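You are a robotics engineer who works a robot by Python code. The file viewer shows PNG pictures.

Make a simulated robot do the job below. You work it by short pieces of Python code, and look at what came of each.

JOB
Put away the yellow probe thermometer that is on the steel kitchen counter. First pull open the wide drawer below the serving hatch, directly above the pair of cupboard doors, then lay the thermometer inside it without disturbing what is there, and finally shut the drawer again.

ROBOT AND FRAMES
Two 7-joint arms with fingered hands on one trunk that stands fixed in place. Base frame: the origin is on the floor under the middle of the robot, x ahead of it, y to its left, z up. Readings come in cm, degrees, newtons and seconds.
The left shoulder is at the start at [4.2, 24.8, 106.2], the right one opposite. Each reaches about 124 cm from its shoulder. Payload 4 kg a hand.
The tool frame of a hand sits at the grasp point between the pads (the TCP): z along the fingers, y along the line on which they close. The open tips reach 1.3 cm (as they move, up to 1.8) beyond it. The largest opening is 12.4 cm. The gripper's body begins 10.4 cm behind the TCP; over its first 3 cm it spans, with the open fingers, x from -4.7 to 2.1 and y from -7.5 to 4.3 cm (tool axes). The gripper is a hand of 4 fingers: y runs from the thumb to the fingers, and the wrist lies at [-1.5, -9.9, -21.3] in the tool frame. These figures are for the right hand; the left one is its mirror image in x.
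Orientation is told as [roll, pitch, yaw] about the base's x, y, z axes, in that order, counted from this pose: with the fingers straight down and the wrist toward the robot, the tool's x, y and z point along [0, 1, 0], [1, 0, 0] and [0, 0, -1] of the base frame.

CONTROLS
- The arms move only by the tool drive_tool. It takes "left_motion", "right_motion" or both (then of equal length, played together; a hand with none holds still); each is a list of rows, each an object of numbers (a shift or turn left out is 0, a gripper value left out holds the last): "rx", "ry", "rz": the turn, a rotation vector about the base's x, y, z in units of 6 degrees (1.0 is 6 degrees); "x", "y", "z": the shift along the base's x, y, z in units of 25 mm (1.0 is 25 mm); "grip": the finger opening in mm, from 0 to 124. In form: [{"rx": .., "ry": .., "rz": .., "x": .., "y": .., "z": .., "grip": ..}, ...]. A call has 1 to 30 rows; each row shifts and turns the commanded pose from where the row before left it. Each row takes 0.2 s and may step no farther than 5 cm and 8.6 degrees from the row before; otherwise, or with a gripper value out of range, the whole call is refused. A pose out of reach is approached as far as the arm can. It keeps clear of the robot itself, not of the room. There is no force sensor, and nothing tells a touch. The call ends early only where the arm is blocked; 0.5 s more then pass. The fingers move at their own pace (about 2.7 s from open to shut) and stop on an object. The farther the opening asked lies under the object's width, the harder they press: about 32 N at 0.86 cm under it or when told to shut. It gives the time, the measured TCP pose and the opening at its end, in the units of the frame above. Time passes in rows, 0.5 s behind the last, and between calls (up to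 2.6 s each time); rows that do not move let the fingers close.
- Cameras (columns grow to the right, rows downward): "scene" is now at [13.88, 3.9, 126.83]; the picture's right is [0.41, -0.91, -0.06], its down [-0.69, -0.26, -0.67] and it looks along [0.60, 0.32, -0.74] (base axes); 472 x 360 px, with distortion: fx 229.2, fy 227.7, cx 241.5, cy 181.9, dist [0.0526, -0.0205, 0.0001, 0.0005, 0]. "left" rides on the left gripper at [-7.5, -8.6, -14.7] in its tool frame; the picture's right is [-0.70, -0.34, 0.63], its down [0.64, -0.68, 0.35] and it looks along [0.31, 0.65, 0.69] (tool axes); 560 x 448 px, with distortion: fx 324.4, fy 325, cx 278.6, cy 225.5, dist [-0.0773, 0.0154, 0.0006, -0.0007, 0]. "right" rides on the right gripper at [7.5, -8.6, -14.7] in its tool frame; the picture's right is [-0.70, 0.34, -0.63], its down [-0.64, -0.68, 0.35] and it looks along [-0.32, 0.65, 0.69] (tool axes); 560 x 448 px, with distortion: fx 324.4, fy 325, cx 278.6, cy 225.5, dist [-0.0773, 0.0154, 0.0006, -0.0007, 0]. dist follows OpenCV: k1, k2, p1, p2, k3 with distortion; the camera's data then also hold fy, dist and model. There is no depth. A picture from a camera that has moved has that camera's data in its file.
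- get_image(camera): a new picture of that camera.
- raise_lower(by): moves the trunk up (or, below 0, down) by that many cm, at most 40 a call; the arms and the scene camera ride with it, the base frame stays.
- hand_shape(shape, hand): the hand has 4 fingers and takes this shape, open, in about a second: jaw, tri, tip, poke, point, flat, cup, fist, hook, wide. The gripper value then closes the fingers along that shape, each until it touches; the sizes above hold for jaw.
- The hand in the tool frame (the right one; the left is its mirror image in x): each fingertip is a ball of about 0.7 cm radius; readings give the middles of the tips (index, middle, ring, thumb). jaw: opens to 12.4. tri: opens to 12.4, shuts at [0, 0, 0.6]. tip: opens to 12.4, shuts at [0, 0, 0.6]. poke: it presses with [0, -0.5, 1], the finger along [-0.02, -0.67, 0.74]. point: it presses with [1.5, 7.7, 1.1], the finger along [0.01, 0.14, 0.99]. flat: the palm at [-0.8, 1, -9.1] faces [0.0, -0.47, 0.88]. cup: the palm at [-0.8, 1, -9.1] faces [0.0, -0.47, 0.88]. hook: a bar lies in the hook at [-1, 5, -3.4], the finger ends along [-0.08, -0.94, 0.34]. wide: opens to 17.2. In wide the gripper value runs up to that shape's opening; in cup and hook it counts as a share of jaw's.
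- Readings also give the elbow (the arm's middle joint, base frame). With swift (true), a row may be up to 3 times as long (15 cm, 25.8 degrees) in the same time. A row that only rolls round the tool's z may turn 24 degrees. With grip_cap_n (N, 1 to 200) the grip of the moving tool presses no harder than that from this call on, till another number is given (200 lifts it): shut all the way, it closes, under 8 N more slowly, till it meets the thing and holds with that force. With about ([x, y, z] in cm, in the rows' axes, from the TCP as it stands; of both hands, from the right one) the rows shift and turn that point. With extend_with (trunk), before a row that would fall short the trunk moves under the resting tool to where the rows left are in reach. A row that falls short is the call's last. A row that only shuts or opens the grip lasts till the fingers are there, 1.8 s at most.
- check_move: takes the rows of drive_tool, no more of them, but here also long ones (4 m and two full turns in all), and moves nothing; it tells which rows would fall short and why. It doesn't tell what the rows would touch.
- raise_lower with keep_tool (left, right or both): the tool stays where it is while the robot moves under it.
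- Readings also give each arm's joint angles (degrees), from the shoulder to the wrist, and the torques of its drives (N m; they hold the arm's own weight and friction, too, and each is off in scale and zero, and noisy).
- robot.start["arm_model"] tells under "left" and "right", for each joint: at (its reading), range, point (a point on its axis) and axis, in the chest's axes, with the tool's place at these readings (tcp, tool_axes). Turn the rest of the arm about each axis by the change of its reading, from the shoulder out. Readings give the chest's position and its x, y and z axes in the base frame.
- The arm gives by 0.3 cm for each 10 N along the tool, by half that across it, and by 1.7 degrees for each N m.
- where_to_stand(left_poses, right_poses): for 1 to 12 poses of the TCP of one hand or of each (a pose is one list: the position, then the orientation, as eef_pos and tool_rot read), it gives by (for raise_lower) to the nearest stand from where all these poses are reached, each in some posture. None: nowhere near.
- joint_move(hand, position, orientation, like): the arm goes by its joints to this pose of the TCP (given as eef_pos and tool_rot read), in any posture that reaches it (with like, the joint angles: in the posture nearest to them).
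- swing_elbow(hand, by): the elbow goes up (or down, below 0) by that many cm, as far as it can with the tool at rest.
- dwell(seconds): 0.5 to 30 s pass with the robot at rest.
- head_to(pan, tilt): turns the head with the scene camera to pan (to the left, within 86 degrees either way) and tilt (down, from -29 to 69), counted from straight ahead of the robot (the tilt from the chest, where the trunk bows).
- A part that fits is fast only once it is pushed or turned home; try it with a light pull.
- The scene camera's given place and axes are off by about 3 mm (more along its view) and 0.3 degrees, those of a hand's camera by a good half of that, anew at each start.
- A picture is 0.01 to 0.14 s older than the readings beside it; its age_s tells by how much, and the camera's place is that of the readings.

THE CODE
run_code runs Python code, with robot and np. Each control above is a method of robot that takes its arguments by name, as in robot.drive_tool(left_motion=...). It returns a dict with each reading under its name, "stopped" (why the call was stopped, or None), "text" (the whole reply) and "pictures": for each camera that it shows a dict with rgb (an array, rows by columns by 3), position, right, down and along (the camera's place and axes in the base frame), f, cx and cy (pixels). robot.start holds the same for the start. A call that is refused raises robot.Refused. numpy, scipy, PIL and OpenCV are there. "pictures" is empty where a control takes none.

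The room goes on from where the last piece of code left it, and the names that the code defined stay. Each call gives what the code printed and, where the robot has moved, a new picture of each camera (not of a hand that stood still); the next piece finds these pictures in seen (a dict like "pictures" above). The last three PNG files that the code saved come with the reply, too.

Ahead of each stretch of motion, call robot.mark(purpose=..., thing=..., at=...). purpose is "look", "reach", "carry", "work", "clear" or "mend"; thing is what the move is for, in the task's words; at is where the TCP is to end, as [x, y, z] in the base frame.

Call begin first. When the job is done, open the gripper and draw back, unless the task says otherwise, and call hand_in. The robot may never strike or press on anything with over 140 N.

Request:
begin()

```text
The code runs in /workdir/runs/start0.
t: 0.0
left_eef_pos: [56.75, 56.49, 116.11]
left_tool_rot: [0.1, 0.1, -0.1]
left_width: 12.37
left_shape: jaw
left_fingertips: [[-0.83, 6.91, 0.5], [0.91, 6.9, 0.49], [2.64, 6.92, 0.0], [-0.06, -6.86, 0.09]]
left_joint angles: [69.5, 72.7, -12.0, 111.8, 79.3, -107.1, 25.4]
left_joint torques: [23.99, 12.9, 10.21, -0.2, -0.46, 0.94, 0.13]
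left_elbow: [20.23, 73.96, 101.33]
right_eef_pos: [70.76, -3.54, 117.11]
right_tool_rot: [-0.1, 0.0, 0.0]
right_width: 12.38
right_shape: jaw
right_fingertips: [[0.82, 6.93, 0.53], [-0.93, 6.91, 0.57], [-2.59, 7.06, 0.05], [0.01, -6.9, 0.17]]
right_joint angles: [110.7, 29.1, -66.5, 103.4, -109.5, 104.5, -112.7]
right_joint torques: [42.48, 0.36, 15.72, -5.3, -0.94, -0.38, -0.04]
right_elbow: [49.78, -47.29, 117.23]
trunk travel left (down, up): [-22.5, 25.3]
chest position: [0.7, 0.32, 106.51]
chest axes: [[0.9875, -0.0007, -0.1578], [0.0002, 1.0, -0.0029], [0.1578, 0.0028, 0.9875]]
head pan, tilt: [24.4, 39.2]
at 0 s; pictures: scene, right, left
```

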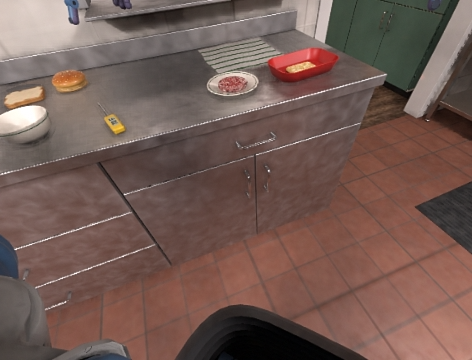

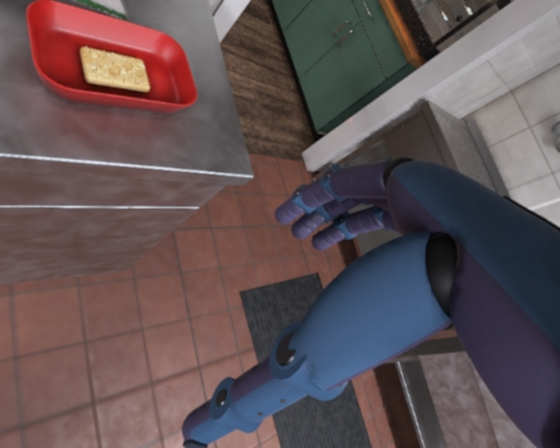

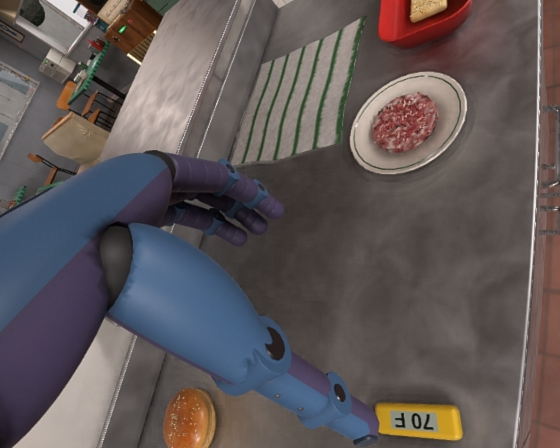

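```python
import numpy as np, cv2
from PIL import Image
s=robot.start
print(s.keys())
for k,v in s['pictures'].items():
    print(k,{a:(b if a!='rgb' else b.shape) for a,b in v.items()})
print(s['arm_model'])
def save(img,name,scale=3,box=None):
    if box: img=img[box[1]:box[3],box[0]:box[2]]
    im=cv2.resize(img,None,fx=scale,fy=scale,interpolation=cv2.INTER_CUBIC)
    Image.fromarray(im).save(name)
save(s['pictures']['scene']['rgb'],'s.png',3)
save(s['pictures']['left']['rgb'],'l.png',2.5)
save(s['pictures']['right']['rgb'],'r.png',2.5)
```

```text
dict_keys(['stopped', 'text', 't', 'left_eef_pos', 'left_tool_rot', 'left_width', 'left_shape', 'left_fingertips', 'left_joint angles', 'left_joint torques', 'left_elbow', 'right_eef_pos', 'right_tool_rot', 'right_width', 'right_shape', 'right_fingertips', 'right_joint angles', 'right_joint torques', 'right_elbow', 'trunk travel left (down, up)', 'chest position', 'chest axes', 'head pan, tilt', 'pictures', 'arm_model'])
scene {'position': array([ 13.88,   3.9 , 126.83]), 'right': array([ 0.4082, -0.9107, -0.0626]), 'down': array([-0.6911, -0.2635, -0.6731]), 'along': array([ 0.5965,  0.3181, -0.7369]), 'f': 229.2, 'cx': 241.5, 'cy': 181.9, 'fy': 227.7, 'dist': array([ 0.0526, -0.0205,  0.0001,  0.0005,  0.    ]), 'model': 'radial', 'age_s': 0.092, 'rgb': (360, 472, 3)}
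right {'position': array([ 62.15,   4.07, 131.88]), 'right': array([ 0.3379, -0.6948,  0.6349]), 'down': array([-0.6825, -0.6454, -0.343 ]), 'along': array([ 0.6481, -0.3174, -0.6923]), 'f': 324.4, 'cx': 278.6, 'cy': 225.5, 'fy': 325.0, 'dist': array([-0.0773,  0.0154,  0.0006, -0.0007,  0.    ]), 'model': 'radial', 'age_s': 0.078, 'rgb': (448, 560, 3)}
left {'position': array([ 48.41,  48.99, 130.96]), 'right': array([-0.3372, -0.6967, -0.6331]), 'down': array([-0.6826,  0.6441, -0.3453]), 'along': array([ 0.6484,  0.3157, -0.6928]), 'f': 324.4, 'cx': 278.6, 'cy': 225.5, 'fy': 325.0, 'dist': array([-0.0773,  0.0154,  0.0006, -0.0007,  0.    ]), 'model': 'radial', 'age_s': 0.079, 'rgb': (448, 560, 3)}
{'left': {'at': [69.46, 72.68, -12.02, 111.78, 79.26, -107.09, 25.4], 'range': [[-66.0, 170.0], [-23.0, 147.0], [-147.0, 147.0], [2.0, 144.0], [-164.0, 164.0], [-115.0, 115.0], [-172.0, 172.0]], 'point': [[3.45, 15.97, 0.19], [3.44, 24.5, 0.21], [7.79, 39.4, -1.36], [19.86, 73.93, -1.91], [27.42, 70.73, 11.58], [39.96, 57.22, 38.52], [43.94, 57.24, 34.72]], 'axis': [[0.0005, -1.0, -0.0028], [0.3462, -0.0025, 0.9381], [-0.2788, -0.9551, 0.1003], [0.8041, -0.2893, -0.5194], [-0.3842, 0.4139, -0.8253], [-0.2959, -0.9019, -0.3146], [-0.723, -0.0038, 0.6908]], 'slides': [False, False, False, False, False, False, False], 'tcp': [53.19, 55.82, 19.07], 'tool_axes': [[-0.0005, 1.0, 0.0049], [0.9868, -0.0003, 0.1617], [0.1617, 0.0049, -0.9868]]}, 'right': {'at': [110.75, 29.06, -66.49, 103.36, -109.48, 104.54, -112.72], 'range': [[-66.0, 170.0], [-23.0, 147.0], [-147.0, 147.0], [2.0, 144.0], [-164.0, 164.0], [-115.0, 115.0], [-172.0, 172.0]], 'point': [[3.46, -16.58, 0.09], [3.46, -25.11, 0.07], [16.2, -32.7, 4.94], [46.9, -47.47, 18.26], [51.21, -34.84, 26.7], [53.7, -5.76, 41.32],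 [57.67, -5.74, 37.51]], 'axis': [[0.0005, -1.0, -0.0028], [0.3588, 0.0028, -0.9334], [0.8162, -0.4862, 0.3123], [-0.5097, -0.3511, 0.7855], [0.0763, 0.8909, 0.4478], [-0.638, 0.3888, -0.6647], [0.7226, 0.0037, -0.6913]], 'slides': [False, False, False, False, False, False, False], 'tcp': [66.91, -4.16, 21.88], 'tool_axes': [[-0.0007, 1.0, 0.0046], [0.9869, 0.0, 0.161], [0.161, 0.0047, -0.9869]]}}
at 0 s; pictures: s.png, l.png, r.png
```

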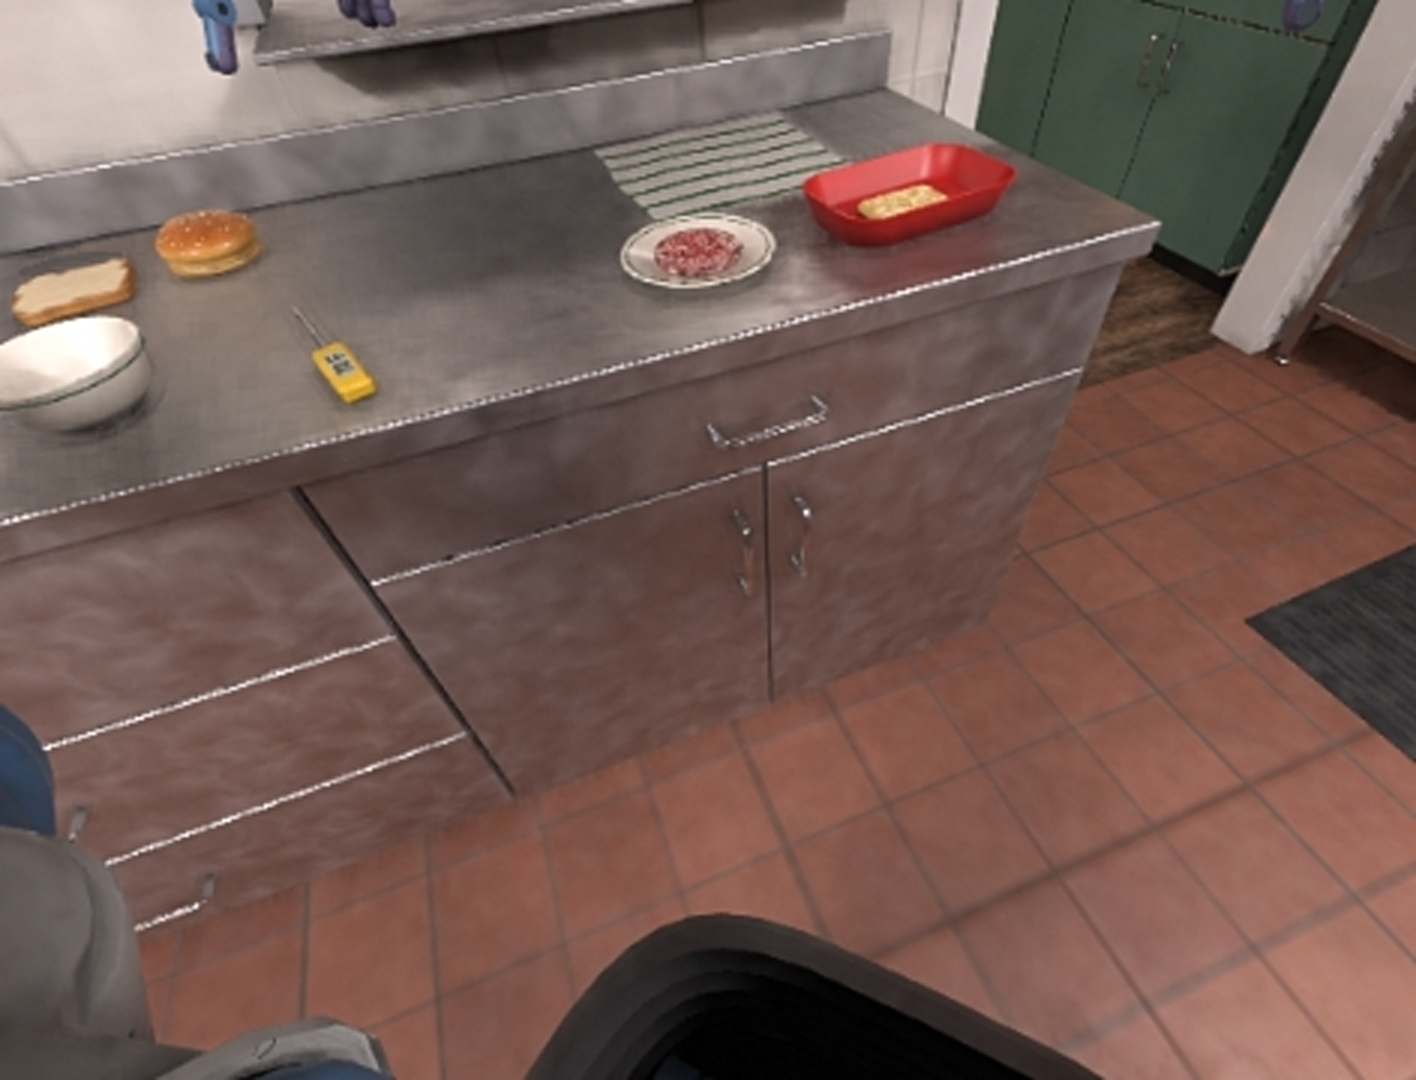

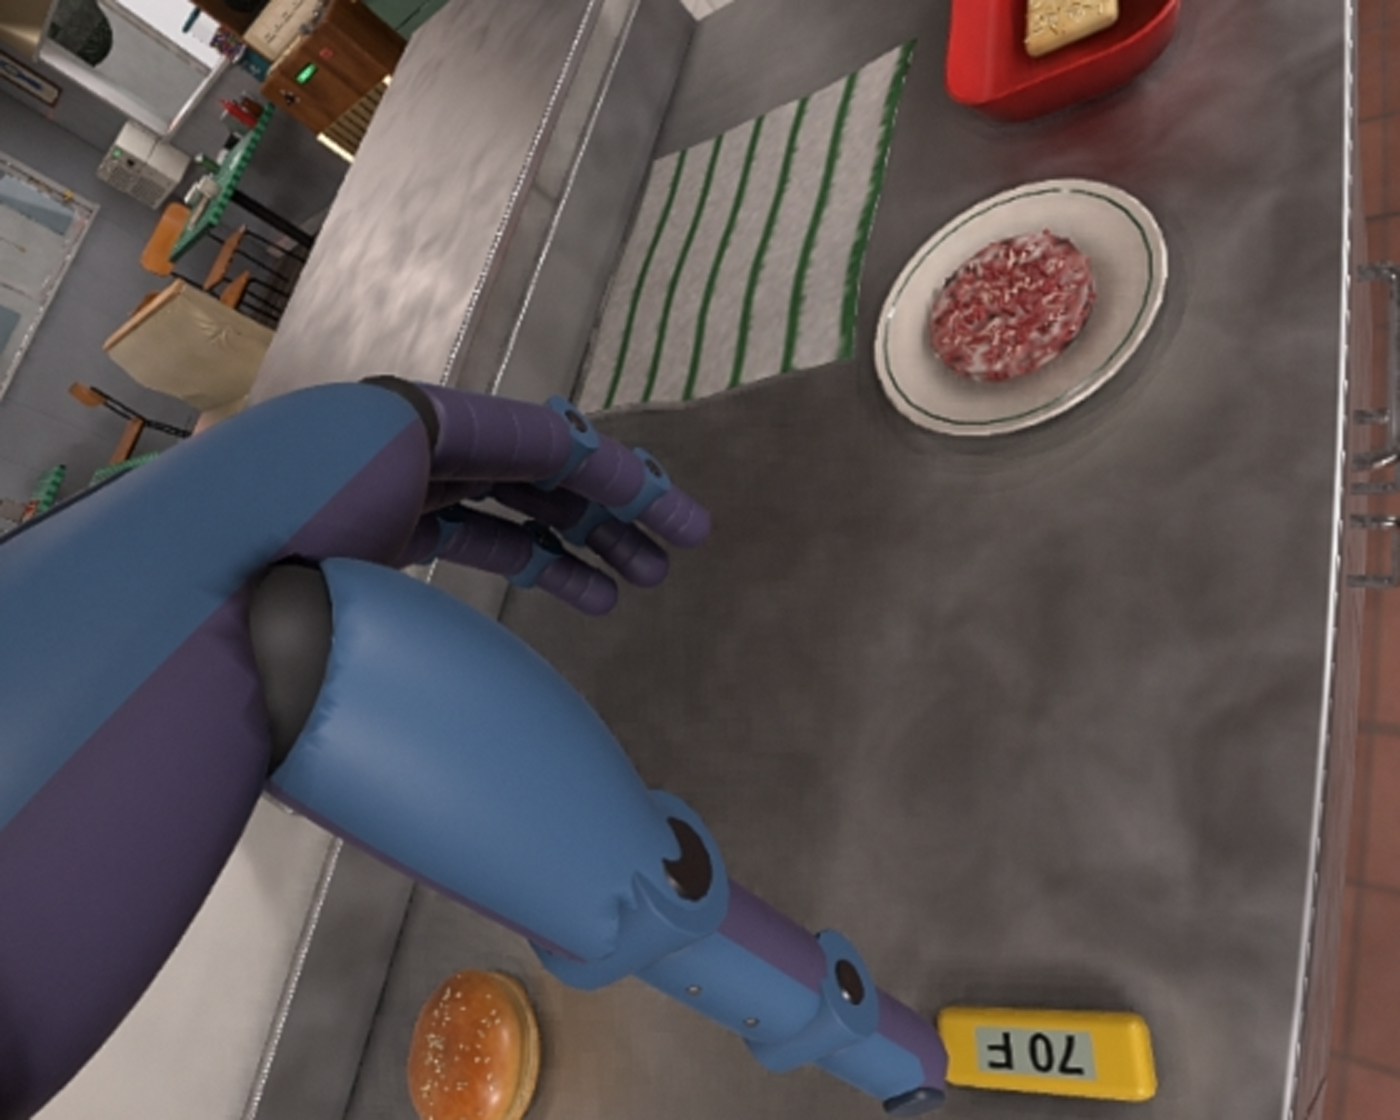

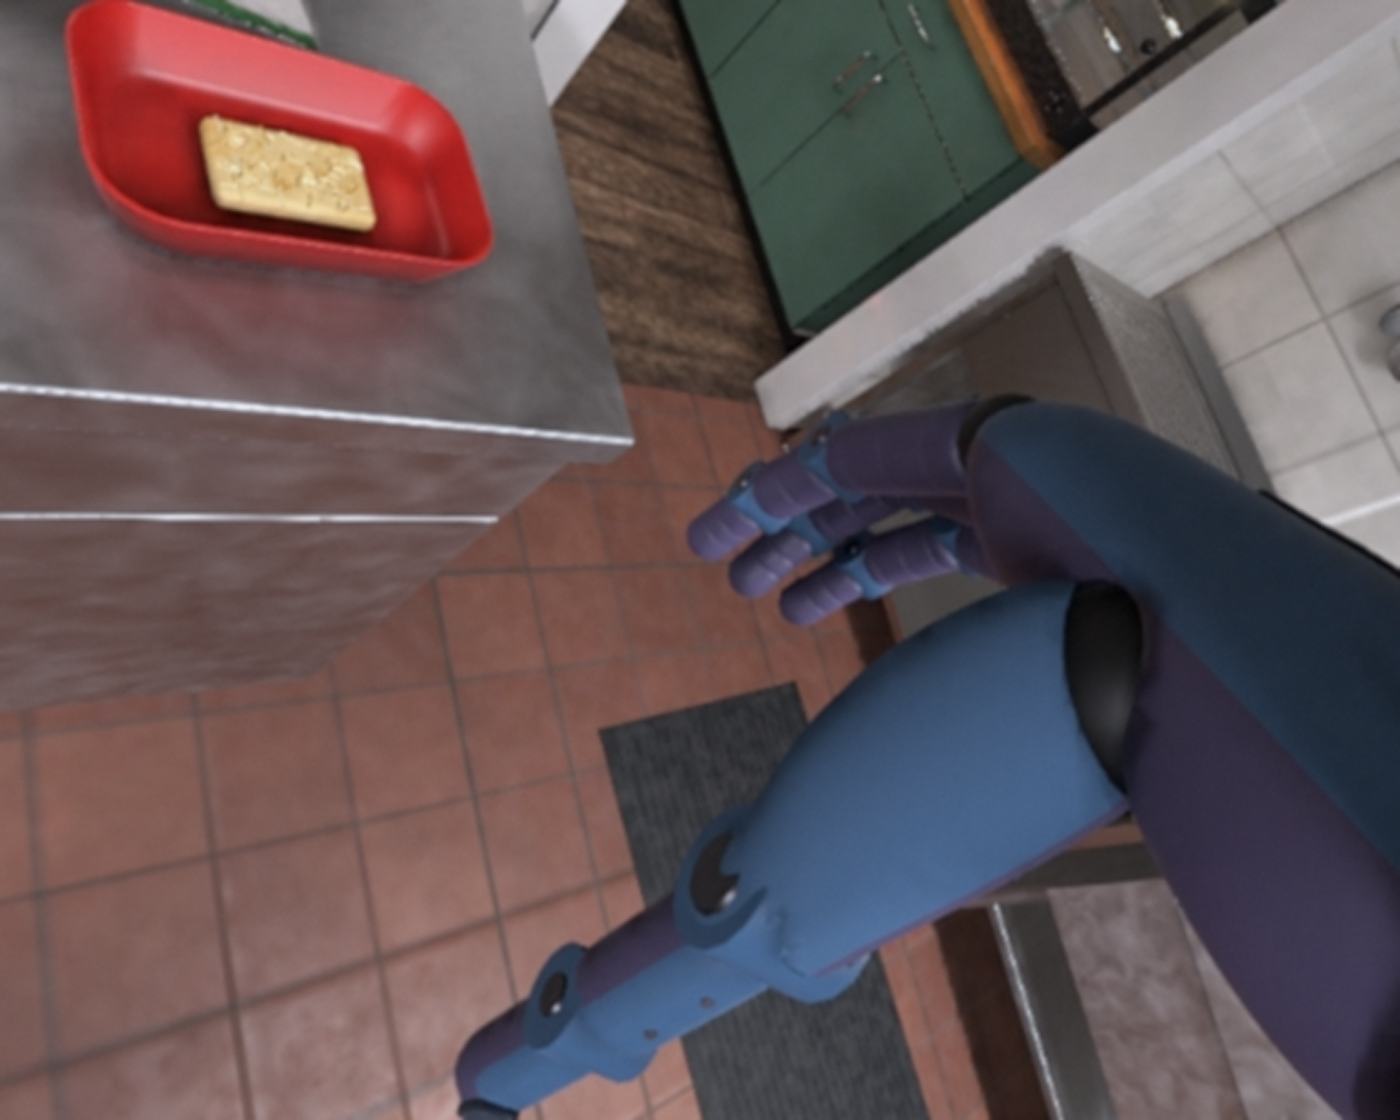

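```python
P0=s['pictures']
def ray(c,u,v):
    K=np.array([[c['f'],0,c['cx']],[0,c.get('fy',c['f']),c['cy']],[0,0,1]])
    p=cv2.undistortPoints(np.array([[[u,v]]],float),K,np.array(c['dist'],float))[0,0]
    d=p[0]*np.array(c['right'])+p[1]*np.array(c['down'])+np.array(c['along'])
    return np.array(c['position'],float),d/np.linalg.norm(d)
def proj(c,X):
    X=np.atleast_2d(np.array(X,float))-c['position']
    R=np.array([c['right'],c['down'],c['along']])
    Y=X@R.T
    K=np.array([[c['f'],0,c['cx']],[0,c.get('fy',c['f']),c['cy']],[0,0,1]])
    p,_=cv2.projectPoints(Y,np.zeros(3),np.zeros(3),K,np.array(c['dist'],float))
    return p[:,0]
def tri(*obs):
    A=np.zeros((3,3));b=np.zeros(3);rs=[]
    for c,u,v in obs:
        o,d=ray(c,u,v);M=np.eye(3)-np.outer(d,d);A+=M;b+=M@o;rs.append((o,M))
    X=np.linalg.solve(A,b)
    return X.round(2),[round(float(np.linalg.norm(M@(X-o))),2) for o,M in rs]
def onz(c,u,v,z):
    o,d=ray(c,u,v);return o+d*(z-o[2])/d[2]
def onpl(c,u,v,p,n):
    o,d=ray(c,u,v);return o+d*np.dot(np.array(p)-o,n)/np.dot(d,n)
def px(x,y,sc,box=(0,0)): return ((x+.5)/sc-.5+box[0],(y+.5)/sc-.5+box[1])
S,L,Rr=P0['scene'],P0['left'],P0['right']
print('corner',tri((S,*px(1160,223,3)),(Rr,*px(633,441,2.5))))
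print('patty',tri((S,*px(698,250,3)),(L,*px(1013,305,2.5))))
print('display',tri((S,*px(340,362,3)),(L,*px(1035,1053,2.5))))
print('towel',tri((S,*px(778,112,3)),(L,*px(655,160,2.5))))
print('drawer br',tri((S,*px(1082,371,3)),(Rr,*px(497,520,2.5))))
print('floor',onz(S,*px(513,795,3),0),onz(S,*px(985,622,3),0))
save(S['rgb'],'s.png',10,(215,115,295,205))
save(L['rgb'],'l.png',6,(490,80,560,260))
save(S['rgb'],'t.png',12,(80,90,145,145))
```

```text
corner (array([105.8 ,  -5.73,  90.31]), [0.07, 0.07])
patty (array([83.24, 40.88, 91.67]), [0.02, 0.02])
display (array([50.74, 62.73, 92.19]), [0.17, 0.17])
towel (array([134.03,  51.05,  90.27]), [0.2, 0.2])
drawer br (array([106.92,  -3.89,  70.04]), [0.19, 0.19])
floor [43.34871545 70.22450556  0.        ] [ 1.16346080e+02 -3.95394341e+00  1.42108547e-14]
at 0 s; pictures: s.png, l.png, t.png
```

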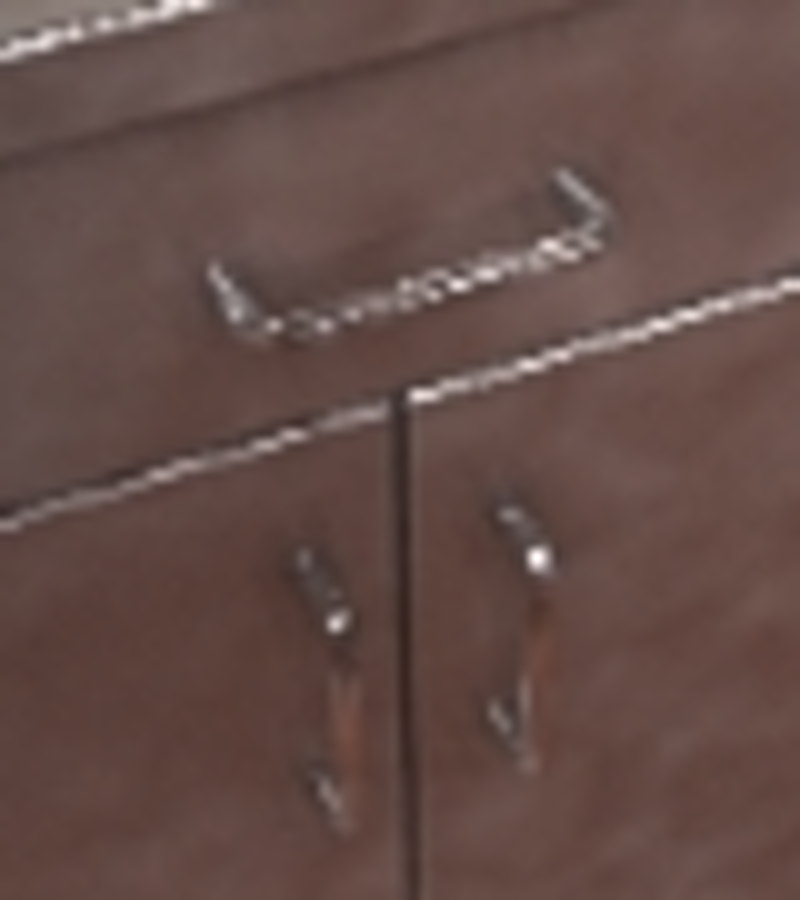

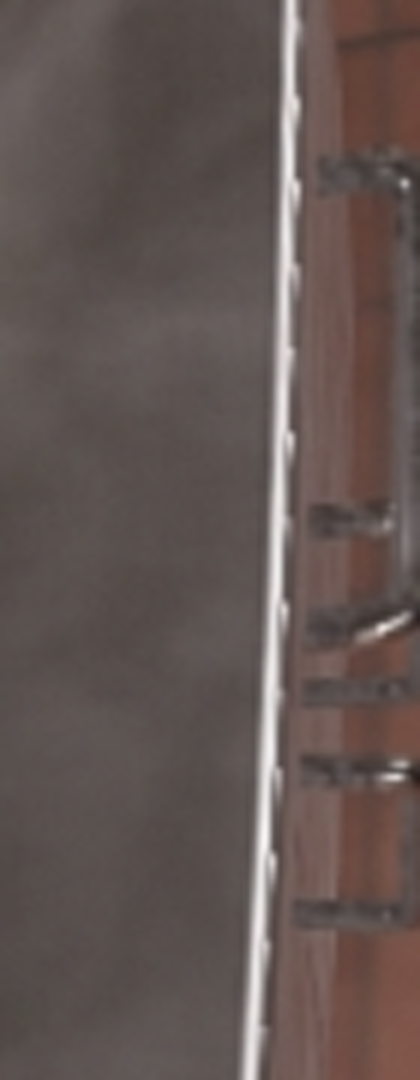

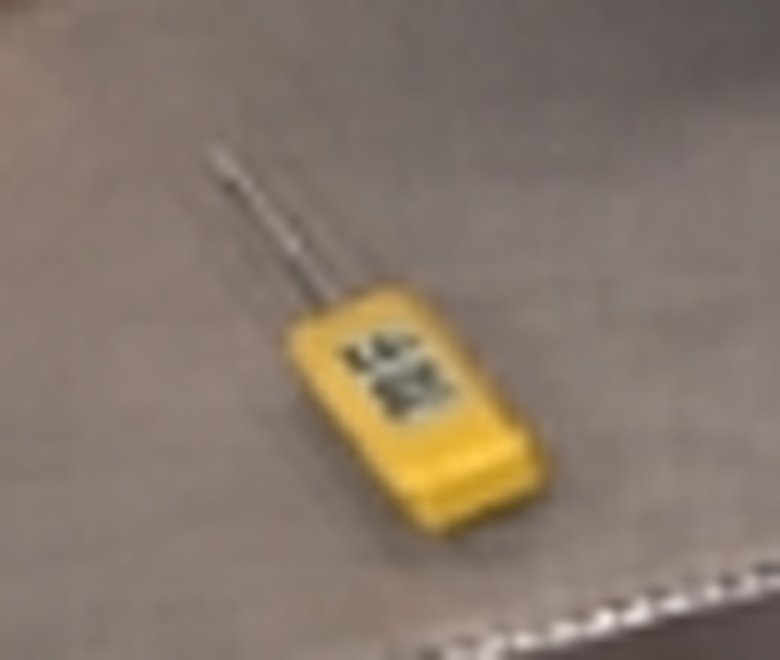

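```python
np.set_printoptions(precision=2,suppress=True)
E=[onz(S,*px(x,y,3),90.2) for x,y in [(0,523),(300,447),(700,344),(1160,223)]]
E+= [onz(L,*px(x,y,2.5),90.2) for x,y in [(1347,10),(1340,450),(1315,850),(1287,1110)]]
E+= [onz(Rr,*px(x,y,2.5),90.2) for x,y in [(0,388),(300,410),(633,441)]]
E=np.array(E);print(E)
c=E.mean(0);u=np.linalg.svd(E-c)[2][0];u=u*np.sign(u[0]);print(u,np.degrees(np.arctan2(u[1],u[0])))
n=np.array([-u[1],u[0],0]);print(n,(E-c)@n)
bs=(215,115);bl=(490,80)
hl=tri((S,*px(215,272,10,bs)),(L,*px(310,628,6,bl)));hr=tri((S,*px(562,178,10,bs)),(L,*px(322,175,6,bl)))
print('bases',hl,hr)
print('corners',tri((S,*px(255,332,10,bs)),(L,*px(412,603,6,bl))),tri((S,*px(605,230,10,bs)),(L,*px(410,180,6,bl))))
bt=(80,90)
for nm,p,z in [('tip',(215,152),91.2),('probebase',(330,300),91.2),('c1',(288,330),92.1),('c2',(400,283),92.1),('c3',(533,442),92.1),('c4',(412,498),92.1),('b4',(432,536),90.2),('b3',(550,480),90.2)]:
    print(nm,onz(S,*px(*p,12,bt),z))
for p in [(940,1010),(1145,1014),(1157,1100),(945,1085)]:print(onz(L,*px(*p,2.5),92.0))
```

```text
[[ 25.27  74.83  90.2 ]
 [ 41.09  59.28  90.2 ]
 [ 67.59  33.27  90.2 ]
 [106.05  -5.68  90.2 ]
 [ 83.94  17.36  90.2 ]
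 [ 64.75  36.41  90.2 ]
 [ 52.23  48.81  90.2 ]
 [ 45.4   55.66  90.2 ]
 [ 79.59  20.28  90.2 ]
 [ 89.19  10.93  90.2 ]
 [105.93  -5.82  90.2 ]]
[ 0.71 -0.71  0.  ] -45.11155582662005
[0.71 0.71 0.  ] [-0.46 -0.23  0.2  -0.05  0.55  0.4   0.28  0.28 -0.47 -0.26 -0.23]
bases (array([67.86, 33.29, 79.86]), [0.03, 0.03]) (array([76.86, 24.32, 79.65]), [0.06, 0.06])
corners (array([67.07, 31.34, 78.67]), [0.3, 0.3]) (array([76.1 , 22.59, 78.27]), [0.11, 0.11])
tip [58.25 77.81 91.2 ]
probebase [53.52 68.78 91.2 ]
c1 [51.12 67.07 92.1 ]
c2 [53.73 66.06 92.1 ]
c3 [49.43 57.74 92.1 ]
c4 [46.74 58.75 92.1 ]
b4 [47.52 60.13 90.2 ]
b3 [50.27 59.11 90.2 ]
[54.13 65.69 92.  ]
[50.21 57.82 92.  ]
[47.54 59.26 92.  ]
[51.44 67.12 92.  ]
at 0 s; pictures: none, as the robot has not moved
```

```python
from scipy.spatial.transform import Rotation as Rot, Slerp
from scipy.interpolate import CubicSpline
R0=np.array([[0,1,0],[1,0,0],[0,0,-1.]]).T
def RM(rpy): return Rot.from_euler('xyz',rpy,degrees=True).as_matrix()@R0
def RPY(R): return Rot.from_matrix(R@R0.T).as_euler('xyz',degrees=True)
U=np.array([1,-1,0])/2**.5;N=np.array([1,1,0])/2**.5;Z=np.array([0,0,1.])
def W(u,n,z): return u*U+n*N+z*Z
def C(X): X=np.array(X,float);return np.stack([X@U,X@N,X@Z],-1)
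last=dict(s)
def pose(h): return np.array(last[h+'_eef_pos'],float),RM(last[h+'_tool_rot'])
def ease(t): return t*t*(3-2*t)
def path(p0,Ra,ctrl,Rb,n,g0=None,g1=None,rs=(0,1),gs=(0,1)):
    """Bezier from p0 through control points; eased; returns poses"""
    pts=[np.array(p0,float)]+[np.array(c,float) for c in ctrl]
    def bez(t):
        q=pts
        while len(q)>1:q=[a*(1-t)+b*t for a,b in zip(q,q[1:])]
        return q[0]
    tt=np.linspace(0,1,400);B=np.array([bez(t) for t in tt]);sl=np.r_[0,np.cumsum(np.linalg.norm(np.diff(B,axis=0),axis=1))]+1e-9*tt;sl/=sl[-1]
    rv=Rot.from_matrix(Rb@Ra.T).as_rotvec();out=[]
    for i in range(1,n+1):
        t=i/n;e=0.25*t+0.75*ease(t)
        er=np.clip((t-rs[0])/(rs[1]-rs[0]),0,1);er=0.4*er+0.6*ease(er)
        g=None if g1 is None else g0+(g1-g0)*np.clip((t-gs[0])/(gs[1]-gs[0]),0,1)
        out.append((bez(np.interp(e,sl,tt)),Rot.from_rotvec(rv*er).as_matrix()@Ra,g))
    return out
def rows(p0,Ra,poses):
    out=[]
    for p,R,g in poses:
        d=(p-p0)/2.5;r=np.degrees(Rot.from_matrix(R@Ra.T).as_rotvec())/6
        row=dict(x=d[0],y=d[1],z=d[2],rx=r[0],ry=r[1],rz=r[2])
        if g is not None: row['grip']=g
        out.append({k:round(float(v),4) for k,v in row.items()});p0,Ra=p,R
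    print('rows',len(out),'max step',max(2.5*np.linalg.norm([r['x'],r['y'],r['z']]) for r in out).round(2),'max turn',max(6*np.linalg.norm([r['rx'],r['ry'],r['rz']]) for r in out).round(2))
    return out
print(C(hl[0]),C(hr[0]),C([67.07,31.34,78.67]),C([76.1,22.59,78.27]))
print('drawer left',C(onpl(S,*px(373,583,3),W(0,72.9,0),N)),C(onpl(S,*px(297,487,3),W(0,72.9,0),N)),'mid',C(onpl(S,*px(765,464,3),W(0,72.9,0),N)))
print('bases',C(onpl(S,*px(215,272,10,bs),W(0,72.9,0),N)),C(onpl(S,*px(562,178,10,bs),W(0,72.9,0),N)))
p0,Ra=pose('right');Rh=RM([0,-68,45])
pre=W(31,61,80)
ps=path(p0,Ra,[W(36,48,86),pre],Rh,18,124,50,rs=(0,.9),gs=(0,.8))
mv=rows(p0,Ra,ps)
ext=rows(pre,Rh,[(W(31,70,78.5),Rh,None),(W(31,55,78.5),Rh,None),(W(31,40,78.5),Rh,None),(W(31,34,78.5),Rh,None)])
print(robot.check_move(right_motion=mv+ext)['text'])
print(robot.where_to_stand(right_poses=[list(W(31,70,78.5))+[0,-68,45],list(W(31,40,78.5))+[0,-68,45]],left_poses=[[50.8,62.5,91,0,0,-26],list(W(0,58,74))+[0,0,45]])['text'])
```

```text
[24.44 71.52 79.86] [37.15 71.55 79.65] [25.26 69.59 78.67] [37.84 69.78 78.27]
drawer left [-15.18  72.9   70.38] [-15.76  72.9   84.94] mid [31.51 72.9  70.67]
bases [24.82 72.9  78.75] [37.79 72.9  78.53]
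rows 18 max step 3.55 max turn 6.41
rows 4 max step 15.0 max turn 0.0
right hand would fall short: row 10, 11, 12, 13, 14, 15, 16, 17, 18, 19, 20, 21, 22 (row 10: joint 5 at its end (1 is at the shoulder); short by 3.4 cm and 6.0 degrees; another posture of the arm reaches the last pose; with extend_with the robot looks for a place from which the rows are in reach)
right fingertips at the last pose, as now bent (base frame): [[47.5, 4.8, 84.8], [48.7, 3.6, 84.8], [49.6, 2.1, 85.1], [44.1, 0.3, 72.2]]
by: 10.0
at 0 s; pictures: scene
```

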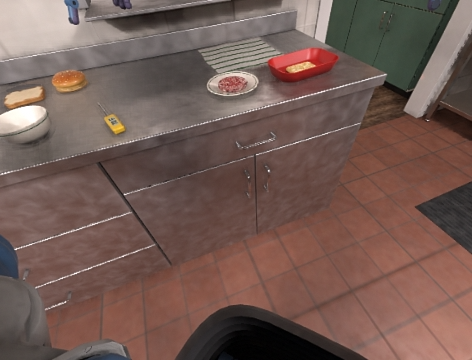

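```python
from scipy.optimize import least_squares
AM=s['arm_model']
def FK(h,q,st=None):
    st=st or last
    m=AM[h];Rc=np.array(st['chest axes']).T;pc=np.array(st['chest position'])
    R=np.eye(3);t=np.zeros(3);pts=[]
    for i in range(7):
        a=np.array(m['axis'][i]);a=a/np.linalg.norm(a);p=np.array(m['point'][i])
        pts.append(pc+Rc@(R@p+t))
        Ri=Rot.from_rotvec(a*np.radians(q[i]-m['at'][i])).as_matrix()
        t=t+R@(p-Ri@p);R=R@Ri
    return pc+Rc@(R@np.array(m['tcp'])+t),Rc@R@np.array(m['tool_axes']).T,np.array(pts)
def IK(h,p,R,q0,w=0.02,st=None):
    rg=np.array(AM[h]['range']);q0=np.clip(q0,rg[:,0]+.1,rg[:,1]-.1)
    def f(q):
        a,b,_=FK(h,q,st);return np.r_[a-p,np.degrees(Rot.from_matrix(b@R.T).as_rotvec())*.5,w*(q-q0)]
    r=least_squares(f,q0,bounds=(rg[:,0],rg[:,1]),max_nfev=60);return r.x,np.linalg.norm(r.fun[:6])
for h in('left','right'):
    a,b,pts=FK(h,last[h+'_joint angles']);print(a,RPY(b),pts[3],pts[5])
rng=np.random.default_rng(0)
def sols(h,p,R,k=25,st=None):
    rg=np.array(AM[h]['range']);o=[]
    for i in range(k):
        q,e=IK(h,p,R,rng.uniform(rg[:,0],rg[:,1]),0.002,st)
        if e<.2:o.append(q)
    o.sort(key=lambda q:(np.sign(q[5]),q[2]))
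    for q in o:print('  ',q.round(0),'elbow',FK(h,q,st)[2][3].round(0))
for nn in(70,42):
    print(nn);sols('right',W(31,nn,78.5),Rh)
q=np.array(last['right_joint angles'])
for p,R,g in ps:
    q,e=IK('right',p,R,q);print(q.round(0),round(e,2),FK('right',q)[2][3].round(0))
```

```text
[ 56.21  56.15 116.84] [ 0.12 -0.27 -0.05] [ 20.01  74.24 101.3 ] [ 46.2   57.62 138.12]
[ 70.24  -3.85 117.51] [ 0.13 -0.18 -0.02] [ 49.88 -47.16 117.23] [ 60.26  -5.39 138.79]
70
   [  85.   16. -108.  102.  -51.  -56.  124.] elbow [ 54. -35.  93.]
   [  82.   16. -105.  102.  -52.  -54.  122.] elbow [ 53. -36.  91.]
   [ 35.   5. -49. 102. -24. -14.  45.] elbow [ 29. -26.  60.]
   [ 32.   2. -45. 102.  -7. -12.  24.] elbow [ 27. -24.  59.]
   [ 28.  -2. -40. 102.  15. -13.  -3.] elbow [ 24. -20.  58.]
   [ 16. -23. -21. 102.  54. -30. -64.] elbow [13. -3. 59.]
   [ 16. -23. -21. 102.  54. -30. -64.] elbow [13. -3. 59.]
   [  87.   15. -111.  102.  130.   58.  -54.] elbow [ 54. -35.  95.]
   [ 67.  18. -87. 102. 125.  41. -71.] elbow [ 47. -37.  80.]
   [  16.  -23.  -21.  102. -126.   30.  116.] elbow [13. -3. 59.]
42
   [  77.   41. -112.  135.  -62.  -62.  113.] elbow [ 42. -56.  90.]
   [ 47.  43. -80. 135. -61. -41.  98.] elbow [ 30. -58.  75.]
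   [ 24.  35. -55. 135. -48. -24.  75.] elbow [ 18. -52.  64.]
   [ 10.  24. -39. 135.  -7. -15.  27.] elbow [  8. -44.  58.]
   [ -4.   1. -22. 135.  54. -29. -48.] elbow [ -4. -24.  55.]
   [  86.   37. -121.  135.  119.   69.  -63.] elbow [ 46. -54.  95.]
   [  83.   39. -118.  135.  118.   67.  -65.] elbow [ 45. -55.  93.]
   [  67.   43. -101.  135.  118.   54.  -72.] elbow [ 38. -57.  84.]
   [ 58.  43. -91. 135. 118.  48. -76.] elbow [ 34. -58.  80.]
   [ 56.  43. -89. 135. 118.  47. -77.] elbow [ 34. -58.  79.]
   [ -11.  -23.  -10.  135. -118.   52.  110.] elbow [-8. -4. 60.]
   [ -11.  -23.  -10.  135. -118.   52.  110.] elbow [-8. -4. 60.]
[ 110.   29.  -67.  105. -111.  102. -113.] 0.0 [ 50. -47. 116.]
[ 108.   30.  -67.  108. -114.  100. -112.] 0.01 [ 50. -48. 115.]
[ 106.   32.  -67.  112. -117.   97. -111.] 0.01 [ 50. -49. 114.]
[ 104.   33.  -67.  117. -122.   93. -109.] 0.01 [ 49. -50. 112.]
[ 101.   34.  -68.  121. -127.   89. -108.] 0.01 [ 49. -51. 110.]
[  98.   35.  -70.  125. -135.   85. -106.] 0.01 [ 49. -52. 107.]
[  95.   36.  -71.  129. -143.   80. -104.] 0.01 [ 48. -53. 104.]
[  90.   36.  -73.  131. -153.   76. -102.] 0.02 [ 48. -53. 101.]
[  86.   37.  -76.  133. -164.   72. -101.] 0.02 [ 47. -53.  97.]
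[  59.   28.  -51.  132. -164.   68. -128.] 2.84 [ 42. -47.  78.]
[  29.    2.  -26.  132. -164.   61. -172.] 2.53 [ 25. -25.  58.]
[  26.    5.  -30.  130. -164.   50. -172.] 2.3 [ 23. -27.  57.]
[  25.    7.  -33.  127. -164.   39. -172.] 2.22 [ 21. -29.  57.]
[  25.    9.  -36.  124. -164.   31. -172.] 2.23 [ 21. -31.  57.]
[  26.   10.  -39.  120. -164.   23. -172.] 2.29 [ 22. -32.  58.]
[  27.   11.  -41.  117. -164.   18. -172.] 2.37 [ 22. -32.  58.]
[  27.   10.  -42.  115. -164.   16. -172.] 2.58 [ 23. -32.  58.]
[  28.   10.  -42.  114. -164.   16. -172.] 2.73 [ 23. -31.  58.]
at 0 s; pictures: none, as the robot has not moved
```

```python
q0=np.array(last['right_joint angles'])
pre=W(31.3,59,80)
box=np.array([[x,y,z] for x in(-4.7,2.4) for y,z in[(-7.7,1.2),(8.9,1.2),(8.9,-8),(-7.7,-14)]]+[[7.5,-8.6,-14.7]])
for like in ([40,15,-55,118,-40,-22,62],[55,25,-80,118,-55,-38,95],[70,28,-98,118,-57,-50,110]):
    q1,e=IK('right',pre,Rh,np.array(like,float),0.005);print('goal',q1.round(0),round(e,2),FK('right',q1)[2][3])
    for t in np.linspace(0,1,9):
        a,b,pts=FK('right',q0+(q1-q0)*t);B=C(a+box@b.T)
        print('  ',C(a),RPY(b).round(0),'max n',B[:,1].max().round(1),'elbow',pts[3].round(0))
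```

```text
goal [ 36.  19. -56. 117. -36. -23.  65.] 0.0 [ 28.81 -38.93  62.41]
   [ 52.39  46.95 117.51] [ 0. -0. -0.] max n 54.9 elbow [ 50. -47. 117.]
   [ 43.29  52.74 109.77] [26. 15. -2.] max n 60.6 elbow [ 52. -46. 110.]
   [ 34.55  55.94 106.11] [53. 39.  1.] max n 63.2 elbow [ 52. -45. 102.]
   [ 28.81  57.81 105.36] [95. 66. 25.] max n 63.7 elbow [ 51. -44.  94.]
   [ 27.01  59.32 104.98] [-163.   63.  113.] max n 63.4 elbow [ 49. -43.  87.]
   [ 28.18  60.69 102.6 ] [-126.   29.  135.] max n 63.1 elbow [ 46. -42.  80.]
   [30.33 61.46 97.19] [-108.  -11.  136.] max n 63.5 elbow [ 41. -41.  73.]
   [31.65 61.01 89.24] [-84. -49. 123.] max n 63.5 elbow [ 35. -40.  67.]
   [31.3 59.  80. ] [ -0. -68.  45.] max n 63.4 elbow [ 29. -39.  62.]
goal [ 56.  27. -78. 117. -52. -38.  96.] 0.0 [ 39.94 -45.26  74.22]
   [ 52.39  46.95 117.51] [ 0. -0. -0.] max n 54.9 elbow [ 50. -47. 117.]
   [ 44.66  53.56 110.52] [27. 13. -6.] max n 61.1 elbow [ 51. -47. 112.]
   [ 37.23  57.73 106.75] [53. 37. -8.] max n 64.4 elbow [ 51. -47. 106.]
   [ 32.28  60.26 105.  ] [88. 66.  8.] max n 65.6 elbow [ 51. -46. 100.]
   [ 30.42  61.86 103.19] [-151.   68.  113.] max n 65.5 elbow [ 50. -46.  95.]
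   [30.66 62.71 99.66] [-116.   32.  134.] max n 65.0 elbow [ 49. -46.  89.]
   [31.39 62.61 94.07] [-99.  -8. 133.] max n 64.5 elbow [ 46. -46.  84.]
   [31.61 61.37 87.21] [-76. -47. 118.] max n 64.4 elbow [ 43. -45.  79.]
   [31.3 59.  80. ] [ -0. -68.  45.] max n 63.4 elbow [ 40. -45.  74.]
goal [ 72.  28. -96. 117. -53. -50. 109.] 0.0 [ 46.67 -45.85  84.55]
   [ 52.39  46.95 117.51] [ 0. -0. -0.] max n 54.9 elbow [ 50. -47. 117.]
   [ 44.55  54.07 110.99] [28. 12. -7.] max n 61.5 elbow [ 51. -47. 113.]
   [ 37.06  58.59 107.34] [ 53.  36. -10.] max n 65.1 elbow [ 51. -47. 109.]
   [ 32.09  61.3  105.42] [86. 66.  4.] max n 66.5 elbow [ 51. -47. 105.]
   [ 30.17  62.92 103.2 ] [-147.   69.  115.] max n 66.4 elbow [ 51. -46. 101.]
   [30.25 63.63 99.22] [-112.   32.  134.] max n 65.8 elbow [ 51. -46.  97.]
   [30.81 63.26 93.4 ] [-95.  -8. 132.] max n 65.2 elbow [ 50. -46.  92.]
   [31.06 61.7  86.69] [-73. -47. 116.] max n 65.1 elbow [ 48. -46.  88.]
   [31.3 59.  80. ] [  0. -68.  45.] max n 63.4 elbow [ 47. -46.  85.]
at 0 s; pictures: none, as the robot has not moved
```

```python
def under(a):  # a: degrees the fingers point below horizontal
    a=np.radians(a);z=N*np.cos(a)-Z*np.sin(a);y=-Z*np.cos(a)-N*np.sin(a);return np.array([np.cross(y,z),y,z]).T
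for a in (0,10):
    Rh=under(a);print(a,RPY(Rh))
    p0,Ra=pose('right');pre=W(31.3,60,79.5)
    ps=path(p0,Ra,[W(36,48,88),pre],Rh,24,124,50,rs=(0,.95),gs=(0,.8))
    mv=rows(p0,Ra,ps)
    ex=[(W(31.3,nn,78.5),Rh,None) for nn in(70,60,50,42,36)]
    ext=rows(pre,Rh,ex)
    print(robot.check_move(right_motion=mv+ext)['text'])
    q=np.array(last['right_joint angles'])
    for i,(p,R,g) in enumerate(ps+ex):
        q,e=IK('right',p,R,q)
        if i%3==2 or i>23:print(q.round(0),round(e,2),'elbow',FK('right',q)[2][3].round(0),'wrist',FK('right',q)[2][5].round(0),'max n',C(p+box@R.T)[:,1].max().round(1))
```

```text
solution.py:74: UserWarning: Gimbal lock detected. Setting third angle to zero since it is not possible to uniquely determine all angles.
0 [135.  90.   0.]
rows 24 max step 2.64 max turn 8.47
rows 5 max step 10.05 max turn 0.0
right hand would fall short: row 29 (row 29: joint 4, 5 at its end (1 is at the shoulder); short by 3.3 cm and 0.0 degrees; the last pose is in reach with the trunk moved by 5.0 cm; with extend_with the robot looks for a place from which the rows are in reach)
right fingertips at the last pose, as now bent (base frame): [[48.4, 3.0, 71.7], [47.2, 4.2, 71.7], [45.7, 5.1, 71.6], [47.6, 3.3, 85.5]]
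[ 107.   29.  -65.  105. -108.  104. -101.] 0.01 elbow [ 50. -47. 114.] wrist [ 61.  -6. 136.] max n 54.9
[ 101.   31.  -63.  109. -107.  103.  -81.] 0.01 elbow [ 50. -48. 109.] wrist [ 60.  -7. 131.] max n 54.0
[  92.   32.  -60.  116. -108.   98.  -56.] 0.01 elbow [ 50. -49. 102.] wrist [ 58.  -7. 124.] max n 53.0
[  81.   32.  -59.  122. -115.   92.  -31.] 0.01 elbow [ 48. -49.  94.] wrist [ 55.  -7. 115.] max n 52.7
[  69.   29.  -58.  126. -128.   85.   -7.] 0.01 elbow [ 46. -47.  84.] wrist [ 52.  -5. 105.] max n 54.6
[  57.   24.  -58.  126. -143.   81.   12.] 0.01 elbow [ 42. -43.  75.] wrist [50. -1. 97.] max n 57.1
[  49.   18.  -58.  123. -155.   77.   24.] 0.01 elbow [ 38. -38.  69.] wrist [48.  4. 92.] max n 59.5
[  47.   14.  -58.  120. -160.   75.   29.] 0.0 elbow [ 37. -35.  67.] wrist [48.  6. 89.] max n 61.2
[  51.    7.  -59.  106. -160.   70.   27.] 0.01 elbow [ 40. -28.  69.] wrist [55. 13. 88.] max n 71.2
[  46.   15.  -59.  119. -161.   74.   29.] 0.01 elbow [ 36. -35.  66.] wrist [48.  6. 88.] max n 61.2
[  41.   23.  -58.  132. -162.   76.   31.] 0.01 elbow [ 32. -42.  65.] wrist [41. -1. 88.] max n 51.2
[  36.   30.  -57.  141. -163.   77.   32.] 0.01 elbow [ 27. -48.  66.] wrist [36. -6. 88.] max n 43.2
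[  33.   36.  -57.  144. -163.   72.   32.] 2.52 elbow [ 24. -53.  67.] wrist [ 34. -10.  87.] max n 37.2
10 [   0.   80. -135.]
rows 24 max step 2.64 max turn 8.32
rows 5 max step 10.05 max turn 0.0
right hand would fall short: row 29 (row 29: joint 4 at its end (1 is at the shoulder); short by 3.0 cm and 0.0 degrees; the last pose is in reach with the trunk moved by 5.0 cm; with extend_with the robot looks for a place from which the rows are in reach)
right fingertips at the last pose, as now bent (base frame): [[47.6, 2.2, 71.8], [46.4, 3.4, 71.8], [44.8, 4.2, 71.7], [48.4, 4.2, 85.4]]
[ 108.   29.  -66.  105. -109.  105. -100.] 0.01 elbow [ 50. -47. 115.] wrist [ 61.  -5. 136.] max n 54.9
[ 102.   30.  -64.  109. -108.  105.  -80.] 0.01 elbow [ 51. -48. 110.] wrist [ 60.  -5. 131.] max n 53.8
[  94.   30.  -62.  115. -109.  103.  -55.] 0.01 elbow [ 51. -48. 104.] wrist [ 58.  -5. 125.] max n 52.5
[  84.   30.  -60.  120. -114.   98.  -28.] 0.01 elbow [ 50. -48.  96.] wrist [ 56.  -5. 116.] max n 52.8
[  73.   27.  -60.  124. -124.   93.   -4.] 0.01 elbow [ 48. -45.  87.] wrist [ 53.  -2. 108.] max n 55.6
[  63.   22.  -61.  124. -136.   89.   15.] 0.01 elbow [ 45. -41.  79.] wrist [ 51.   1. 100.] max n 58.3
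[  57.   17.  -61.  121. -146.   86.   28.] 0.01 elbow [ 43. -37.  73.] wrist [50.  5. 95.] max n 60.8
[  54.   14.  -61.  118. -151.   84.   33.] 0.0 elbow [ 42. -35.  71.] wrist [50.  8. 93.] max n 62.5
[  58.    7.  -62.  104. -151.   78.   29.] 0.01 elbow [ 44. -28.  73.] wrist [57. 15. 92.] max n 72.5
[  53.   15.  -62.  118. -151.   83.   33.] 0.01 elbow [ 41. -35.  71.] wrist [50.  8. 92.] max n 62.5
[  49.   22.  -61.  131. -152.   86.   35.] 0.01 elbow [ 37. -42.  70.] wrist [43.  1. 92.] max n 52.5
[  45.   29.  -61.  140. -153.   87.   37.] 0.01 elbow [ 34. -47.  69.] wrist [37. -5. 92.] max n 44.5
[  43.   34.  -60.  144. -152.   85.   37.] 2.35 elbow [ 31. -51.  70.] wrist [35. -8. 91.] max n 38.5
at 0 s; pictures: scene
```

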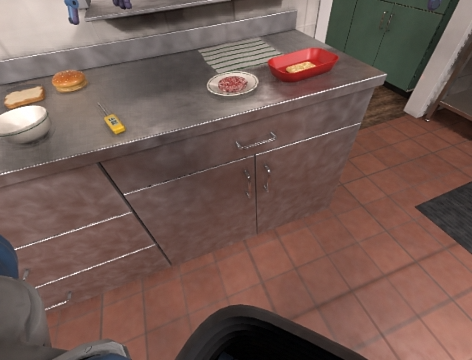

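```python
import warnings;warnings.filterwarnings('ignore')
def go(**kw):
    global last
    r=robot.drive_tool(**kw);last=dict(r)
    print('t',r['t'],'stopped',r['stopped'])
    for h in('left','right'):
        print(h,'pos',r[h+'_eef_pos'],'unz',C(r[h+'_eef_pos']),'rot',r[h+'_tool_rot'],'w',r[h+'_width'],'q',r[h+'_joint angles'],'tau',r[h+'_joint torques'],'elbow',r[h+'_elbow'])
    print('chest',r['chest position'])
    return r
Rh=under(8)
p0,Ra=pose('right');pre=W(31.3,61,79.6)
ps=path(p0,Ra,[W(35,48,86),pre],Rh,24,124,50,rs=(0,.95),gs=(0,.8))
mv=rows(p0,Ra,ps)
robot.mark(purpose='reach',thing='handle of the wide drawer',at=[float(v) for v in W(31.3,69.8,78.5)])
r=go(right_motion=mv)
print(r['text'])
```

```text
rows 24 max step 2.68 max turn 8.35
t 6.0 stopped None
left pos [56.7, 56.51, 116.12] unz [  0.13  80.05 116.12] rot [0.0, 0.1, -0.1] w 12.37 q [69.8, 72.4, -12.0, 111.8, 79.1, -107.5, 25.5] tau [23.98, 12.69, 10.24, -0.33, -0.48, 0.98, 0.13] elbow [20.04, 74.14, 101.36]
right pos [65.26, 20.83, 79.69] unz [31.42 60.87 79.69] rot [-0.1, 82.0, -135.1] w 4.84 q [62.3, 17.9, -69.4, 118.4, -148.7, 77.3, 41.0] tau [36.63, -0.58, 13.52, 5.53, -0.81, -0.62, -0.02] elbow [45.4, -37.7, 76.92]
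chest [0.71, 0.37, 106.38]
t: 6.0
left_eef_pos: [56.7, 56.51, 116.12]
left_tool_rot: [0.0, 0.1, -0.1]
left_width: 12.37
left_shape: jaw
left_fingertips: [[-0.83, 6.91, 0.5], [0.91, 6.9, 0.49], [2.64, 6.92, 0.0], [-0.06, -6.86, 0.09]]
left_joint angles: [69.8, 72.4, -12.0, 111.8, 79.1, -107.5, 25.5]
left_joint torques: [23.98, 12.69, 10.24, -0.33, -0.48, 0.98, 0.13]
left_elbow: [20.04, 74.14, 101.36]
right_eef_pos: [65.26, 20.83, 79.69]
right_tool_rot: [-0.1, 82.0, -135.1]
right_width: 4.84
right_shape: jaw
right_fingertips: [[0.83, 3.17, 0.51], [-0.89, 3.16, 0.51], [-2.46, 3.39, 0.01], [-0.02, -3.22, 0.73]]
right_joint angles: [62.3, 17.9, -69.4, 118.4, -148.7, 77.3, 41.0]
right_joint torques: [36.63, -0.58, 13.52, 5.53, -0.81, -0.62, -0.02]
right_elbow: [45.4, -37.7, 76.92]
right joints allow a turn about the tool's z of: [140.0, -110.0]
trunk travel left (down, up): [-22.5, 25.3]
chest position: [0.71, 0.37, 106.38]
chest axes: [[0.9874, -0.0006, -0.158], [0.0, 1.0, -0.0038], [0.158, 0.0037, 0.9874]]
head pan, tilt: [24.4, 39.2]
at 6 s; pictures: scene, right
```

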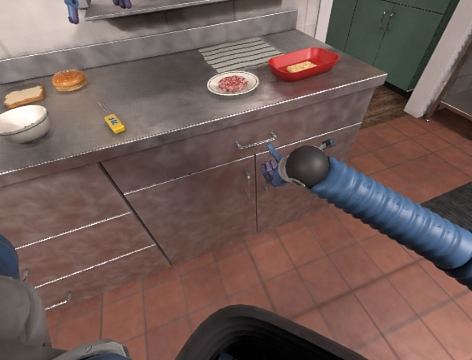

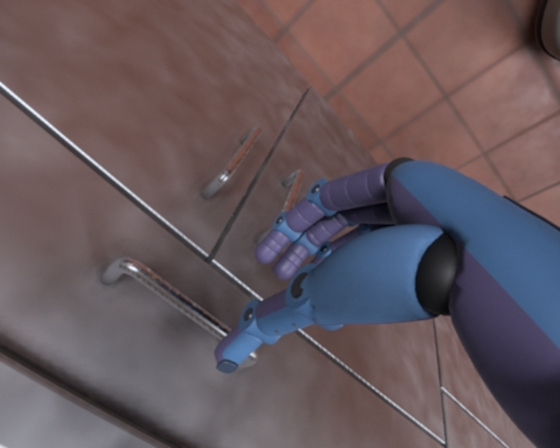

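```python
R1=seen['right'];S1=seen['scene']
print(C(R1['position']))
def overlay(c,pts,name,sc,box):
    img=c['rgb'][box[1]:box[3],box[0]:box[2]]
    im=cv2.resize(img,None,fx=sc,fy=sc,interpolation=cv2.INTER_CUBIC).copy()
    if len(pts):
        for p in proj(c,pts):
            cv2.circle(im,(int((p[0]-box[0]+.5)*sc),int((p[1]-box[1]+.5)*sc)),3,(0,255,0),-1)
    Image.fromarray(im).save(name)
bar=[W(u_,69.7,78.5) for u_ in np.linspace(24.9,37.7,9)]+[W(24.9,72.9,78.5),W(37.7,72.9,78.5),W(31.4,72.9,70.4)]
overlay(R1,bar,'r.png',6,(80,230,280,390))
overlay(L,bar,'l.png',6,(490,80,560,260))
overlay(S,bar,'s.png',10,(215,115,295,175))
print('junction',C(tri((S,*px(400,398,10,bs)),(R1,211,260))[0]))
```

```text
[38.83 47.69 90.39]
junction [31.32 72.52 70.82]
at 6 s; pictures: r.png, l.png, s.png
```

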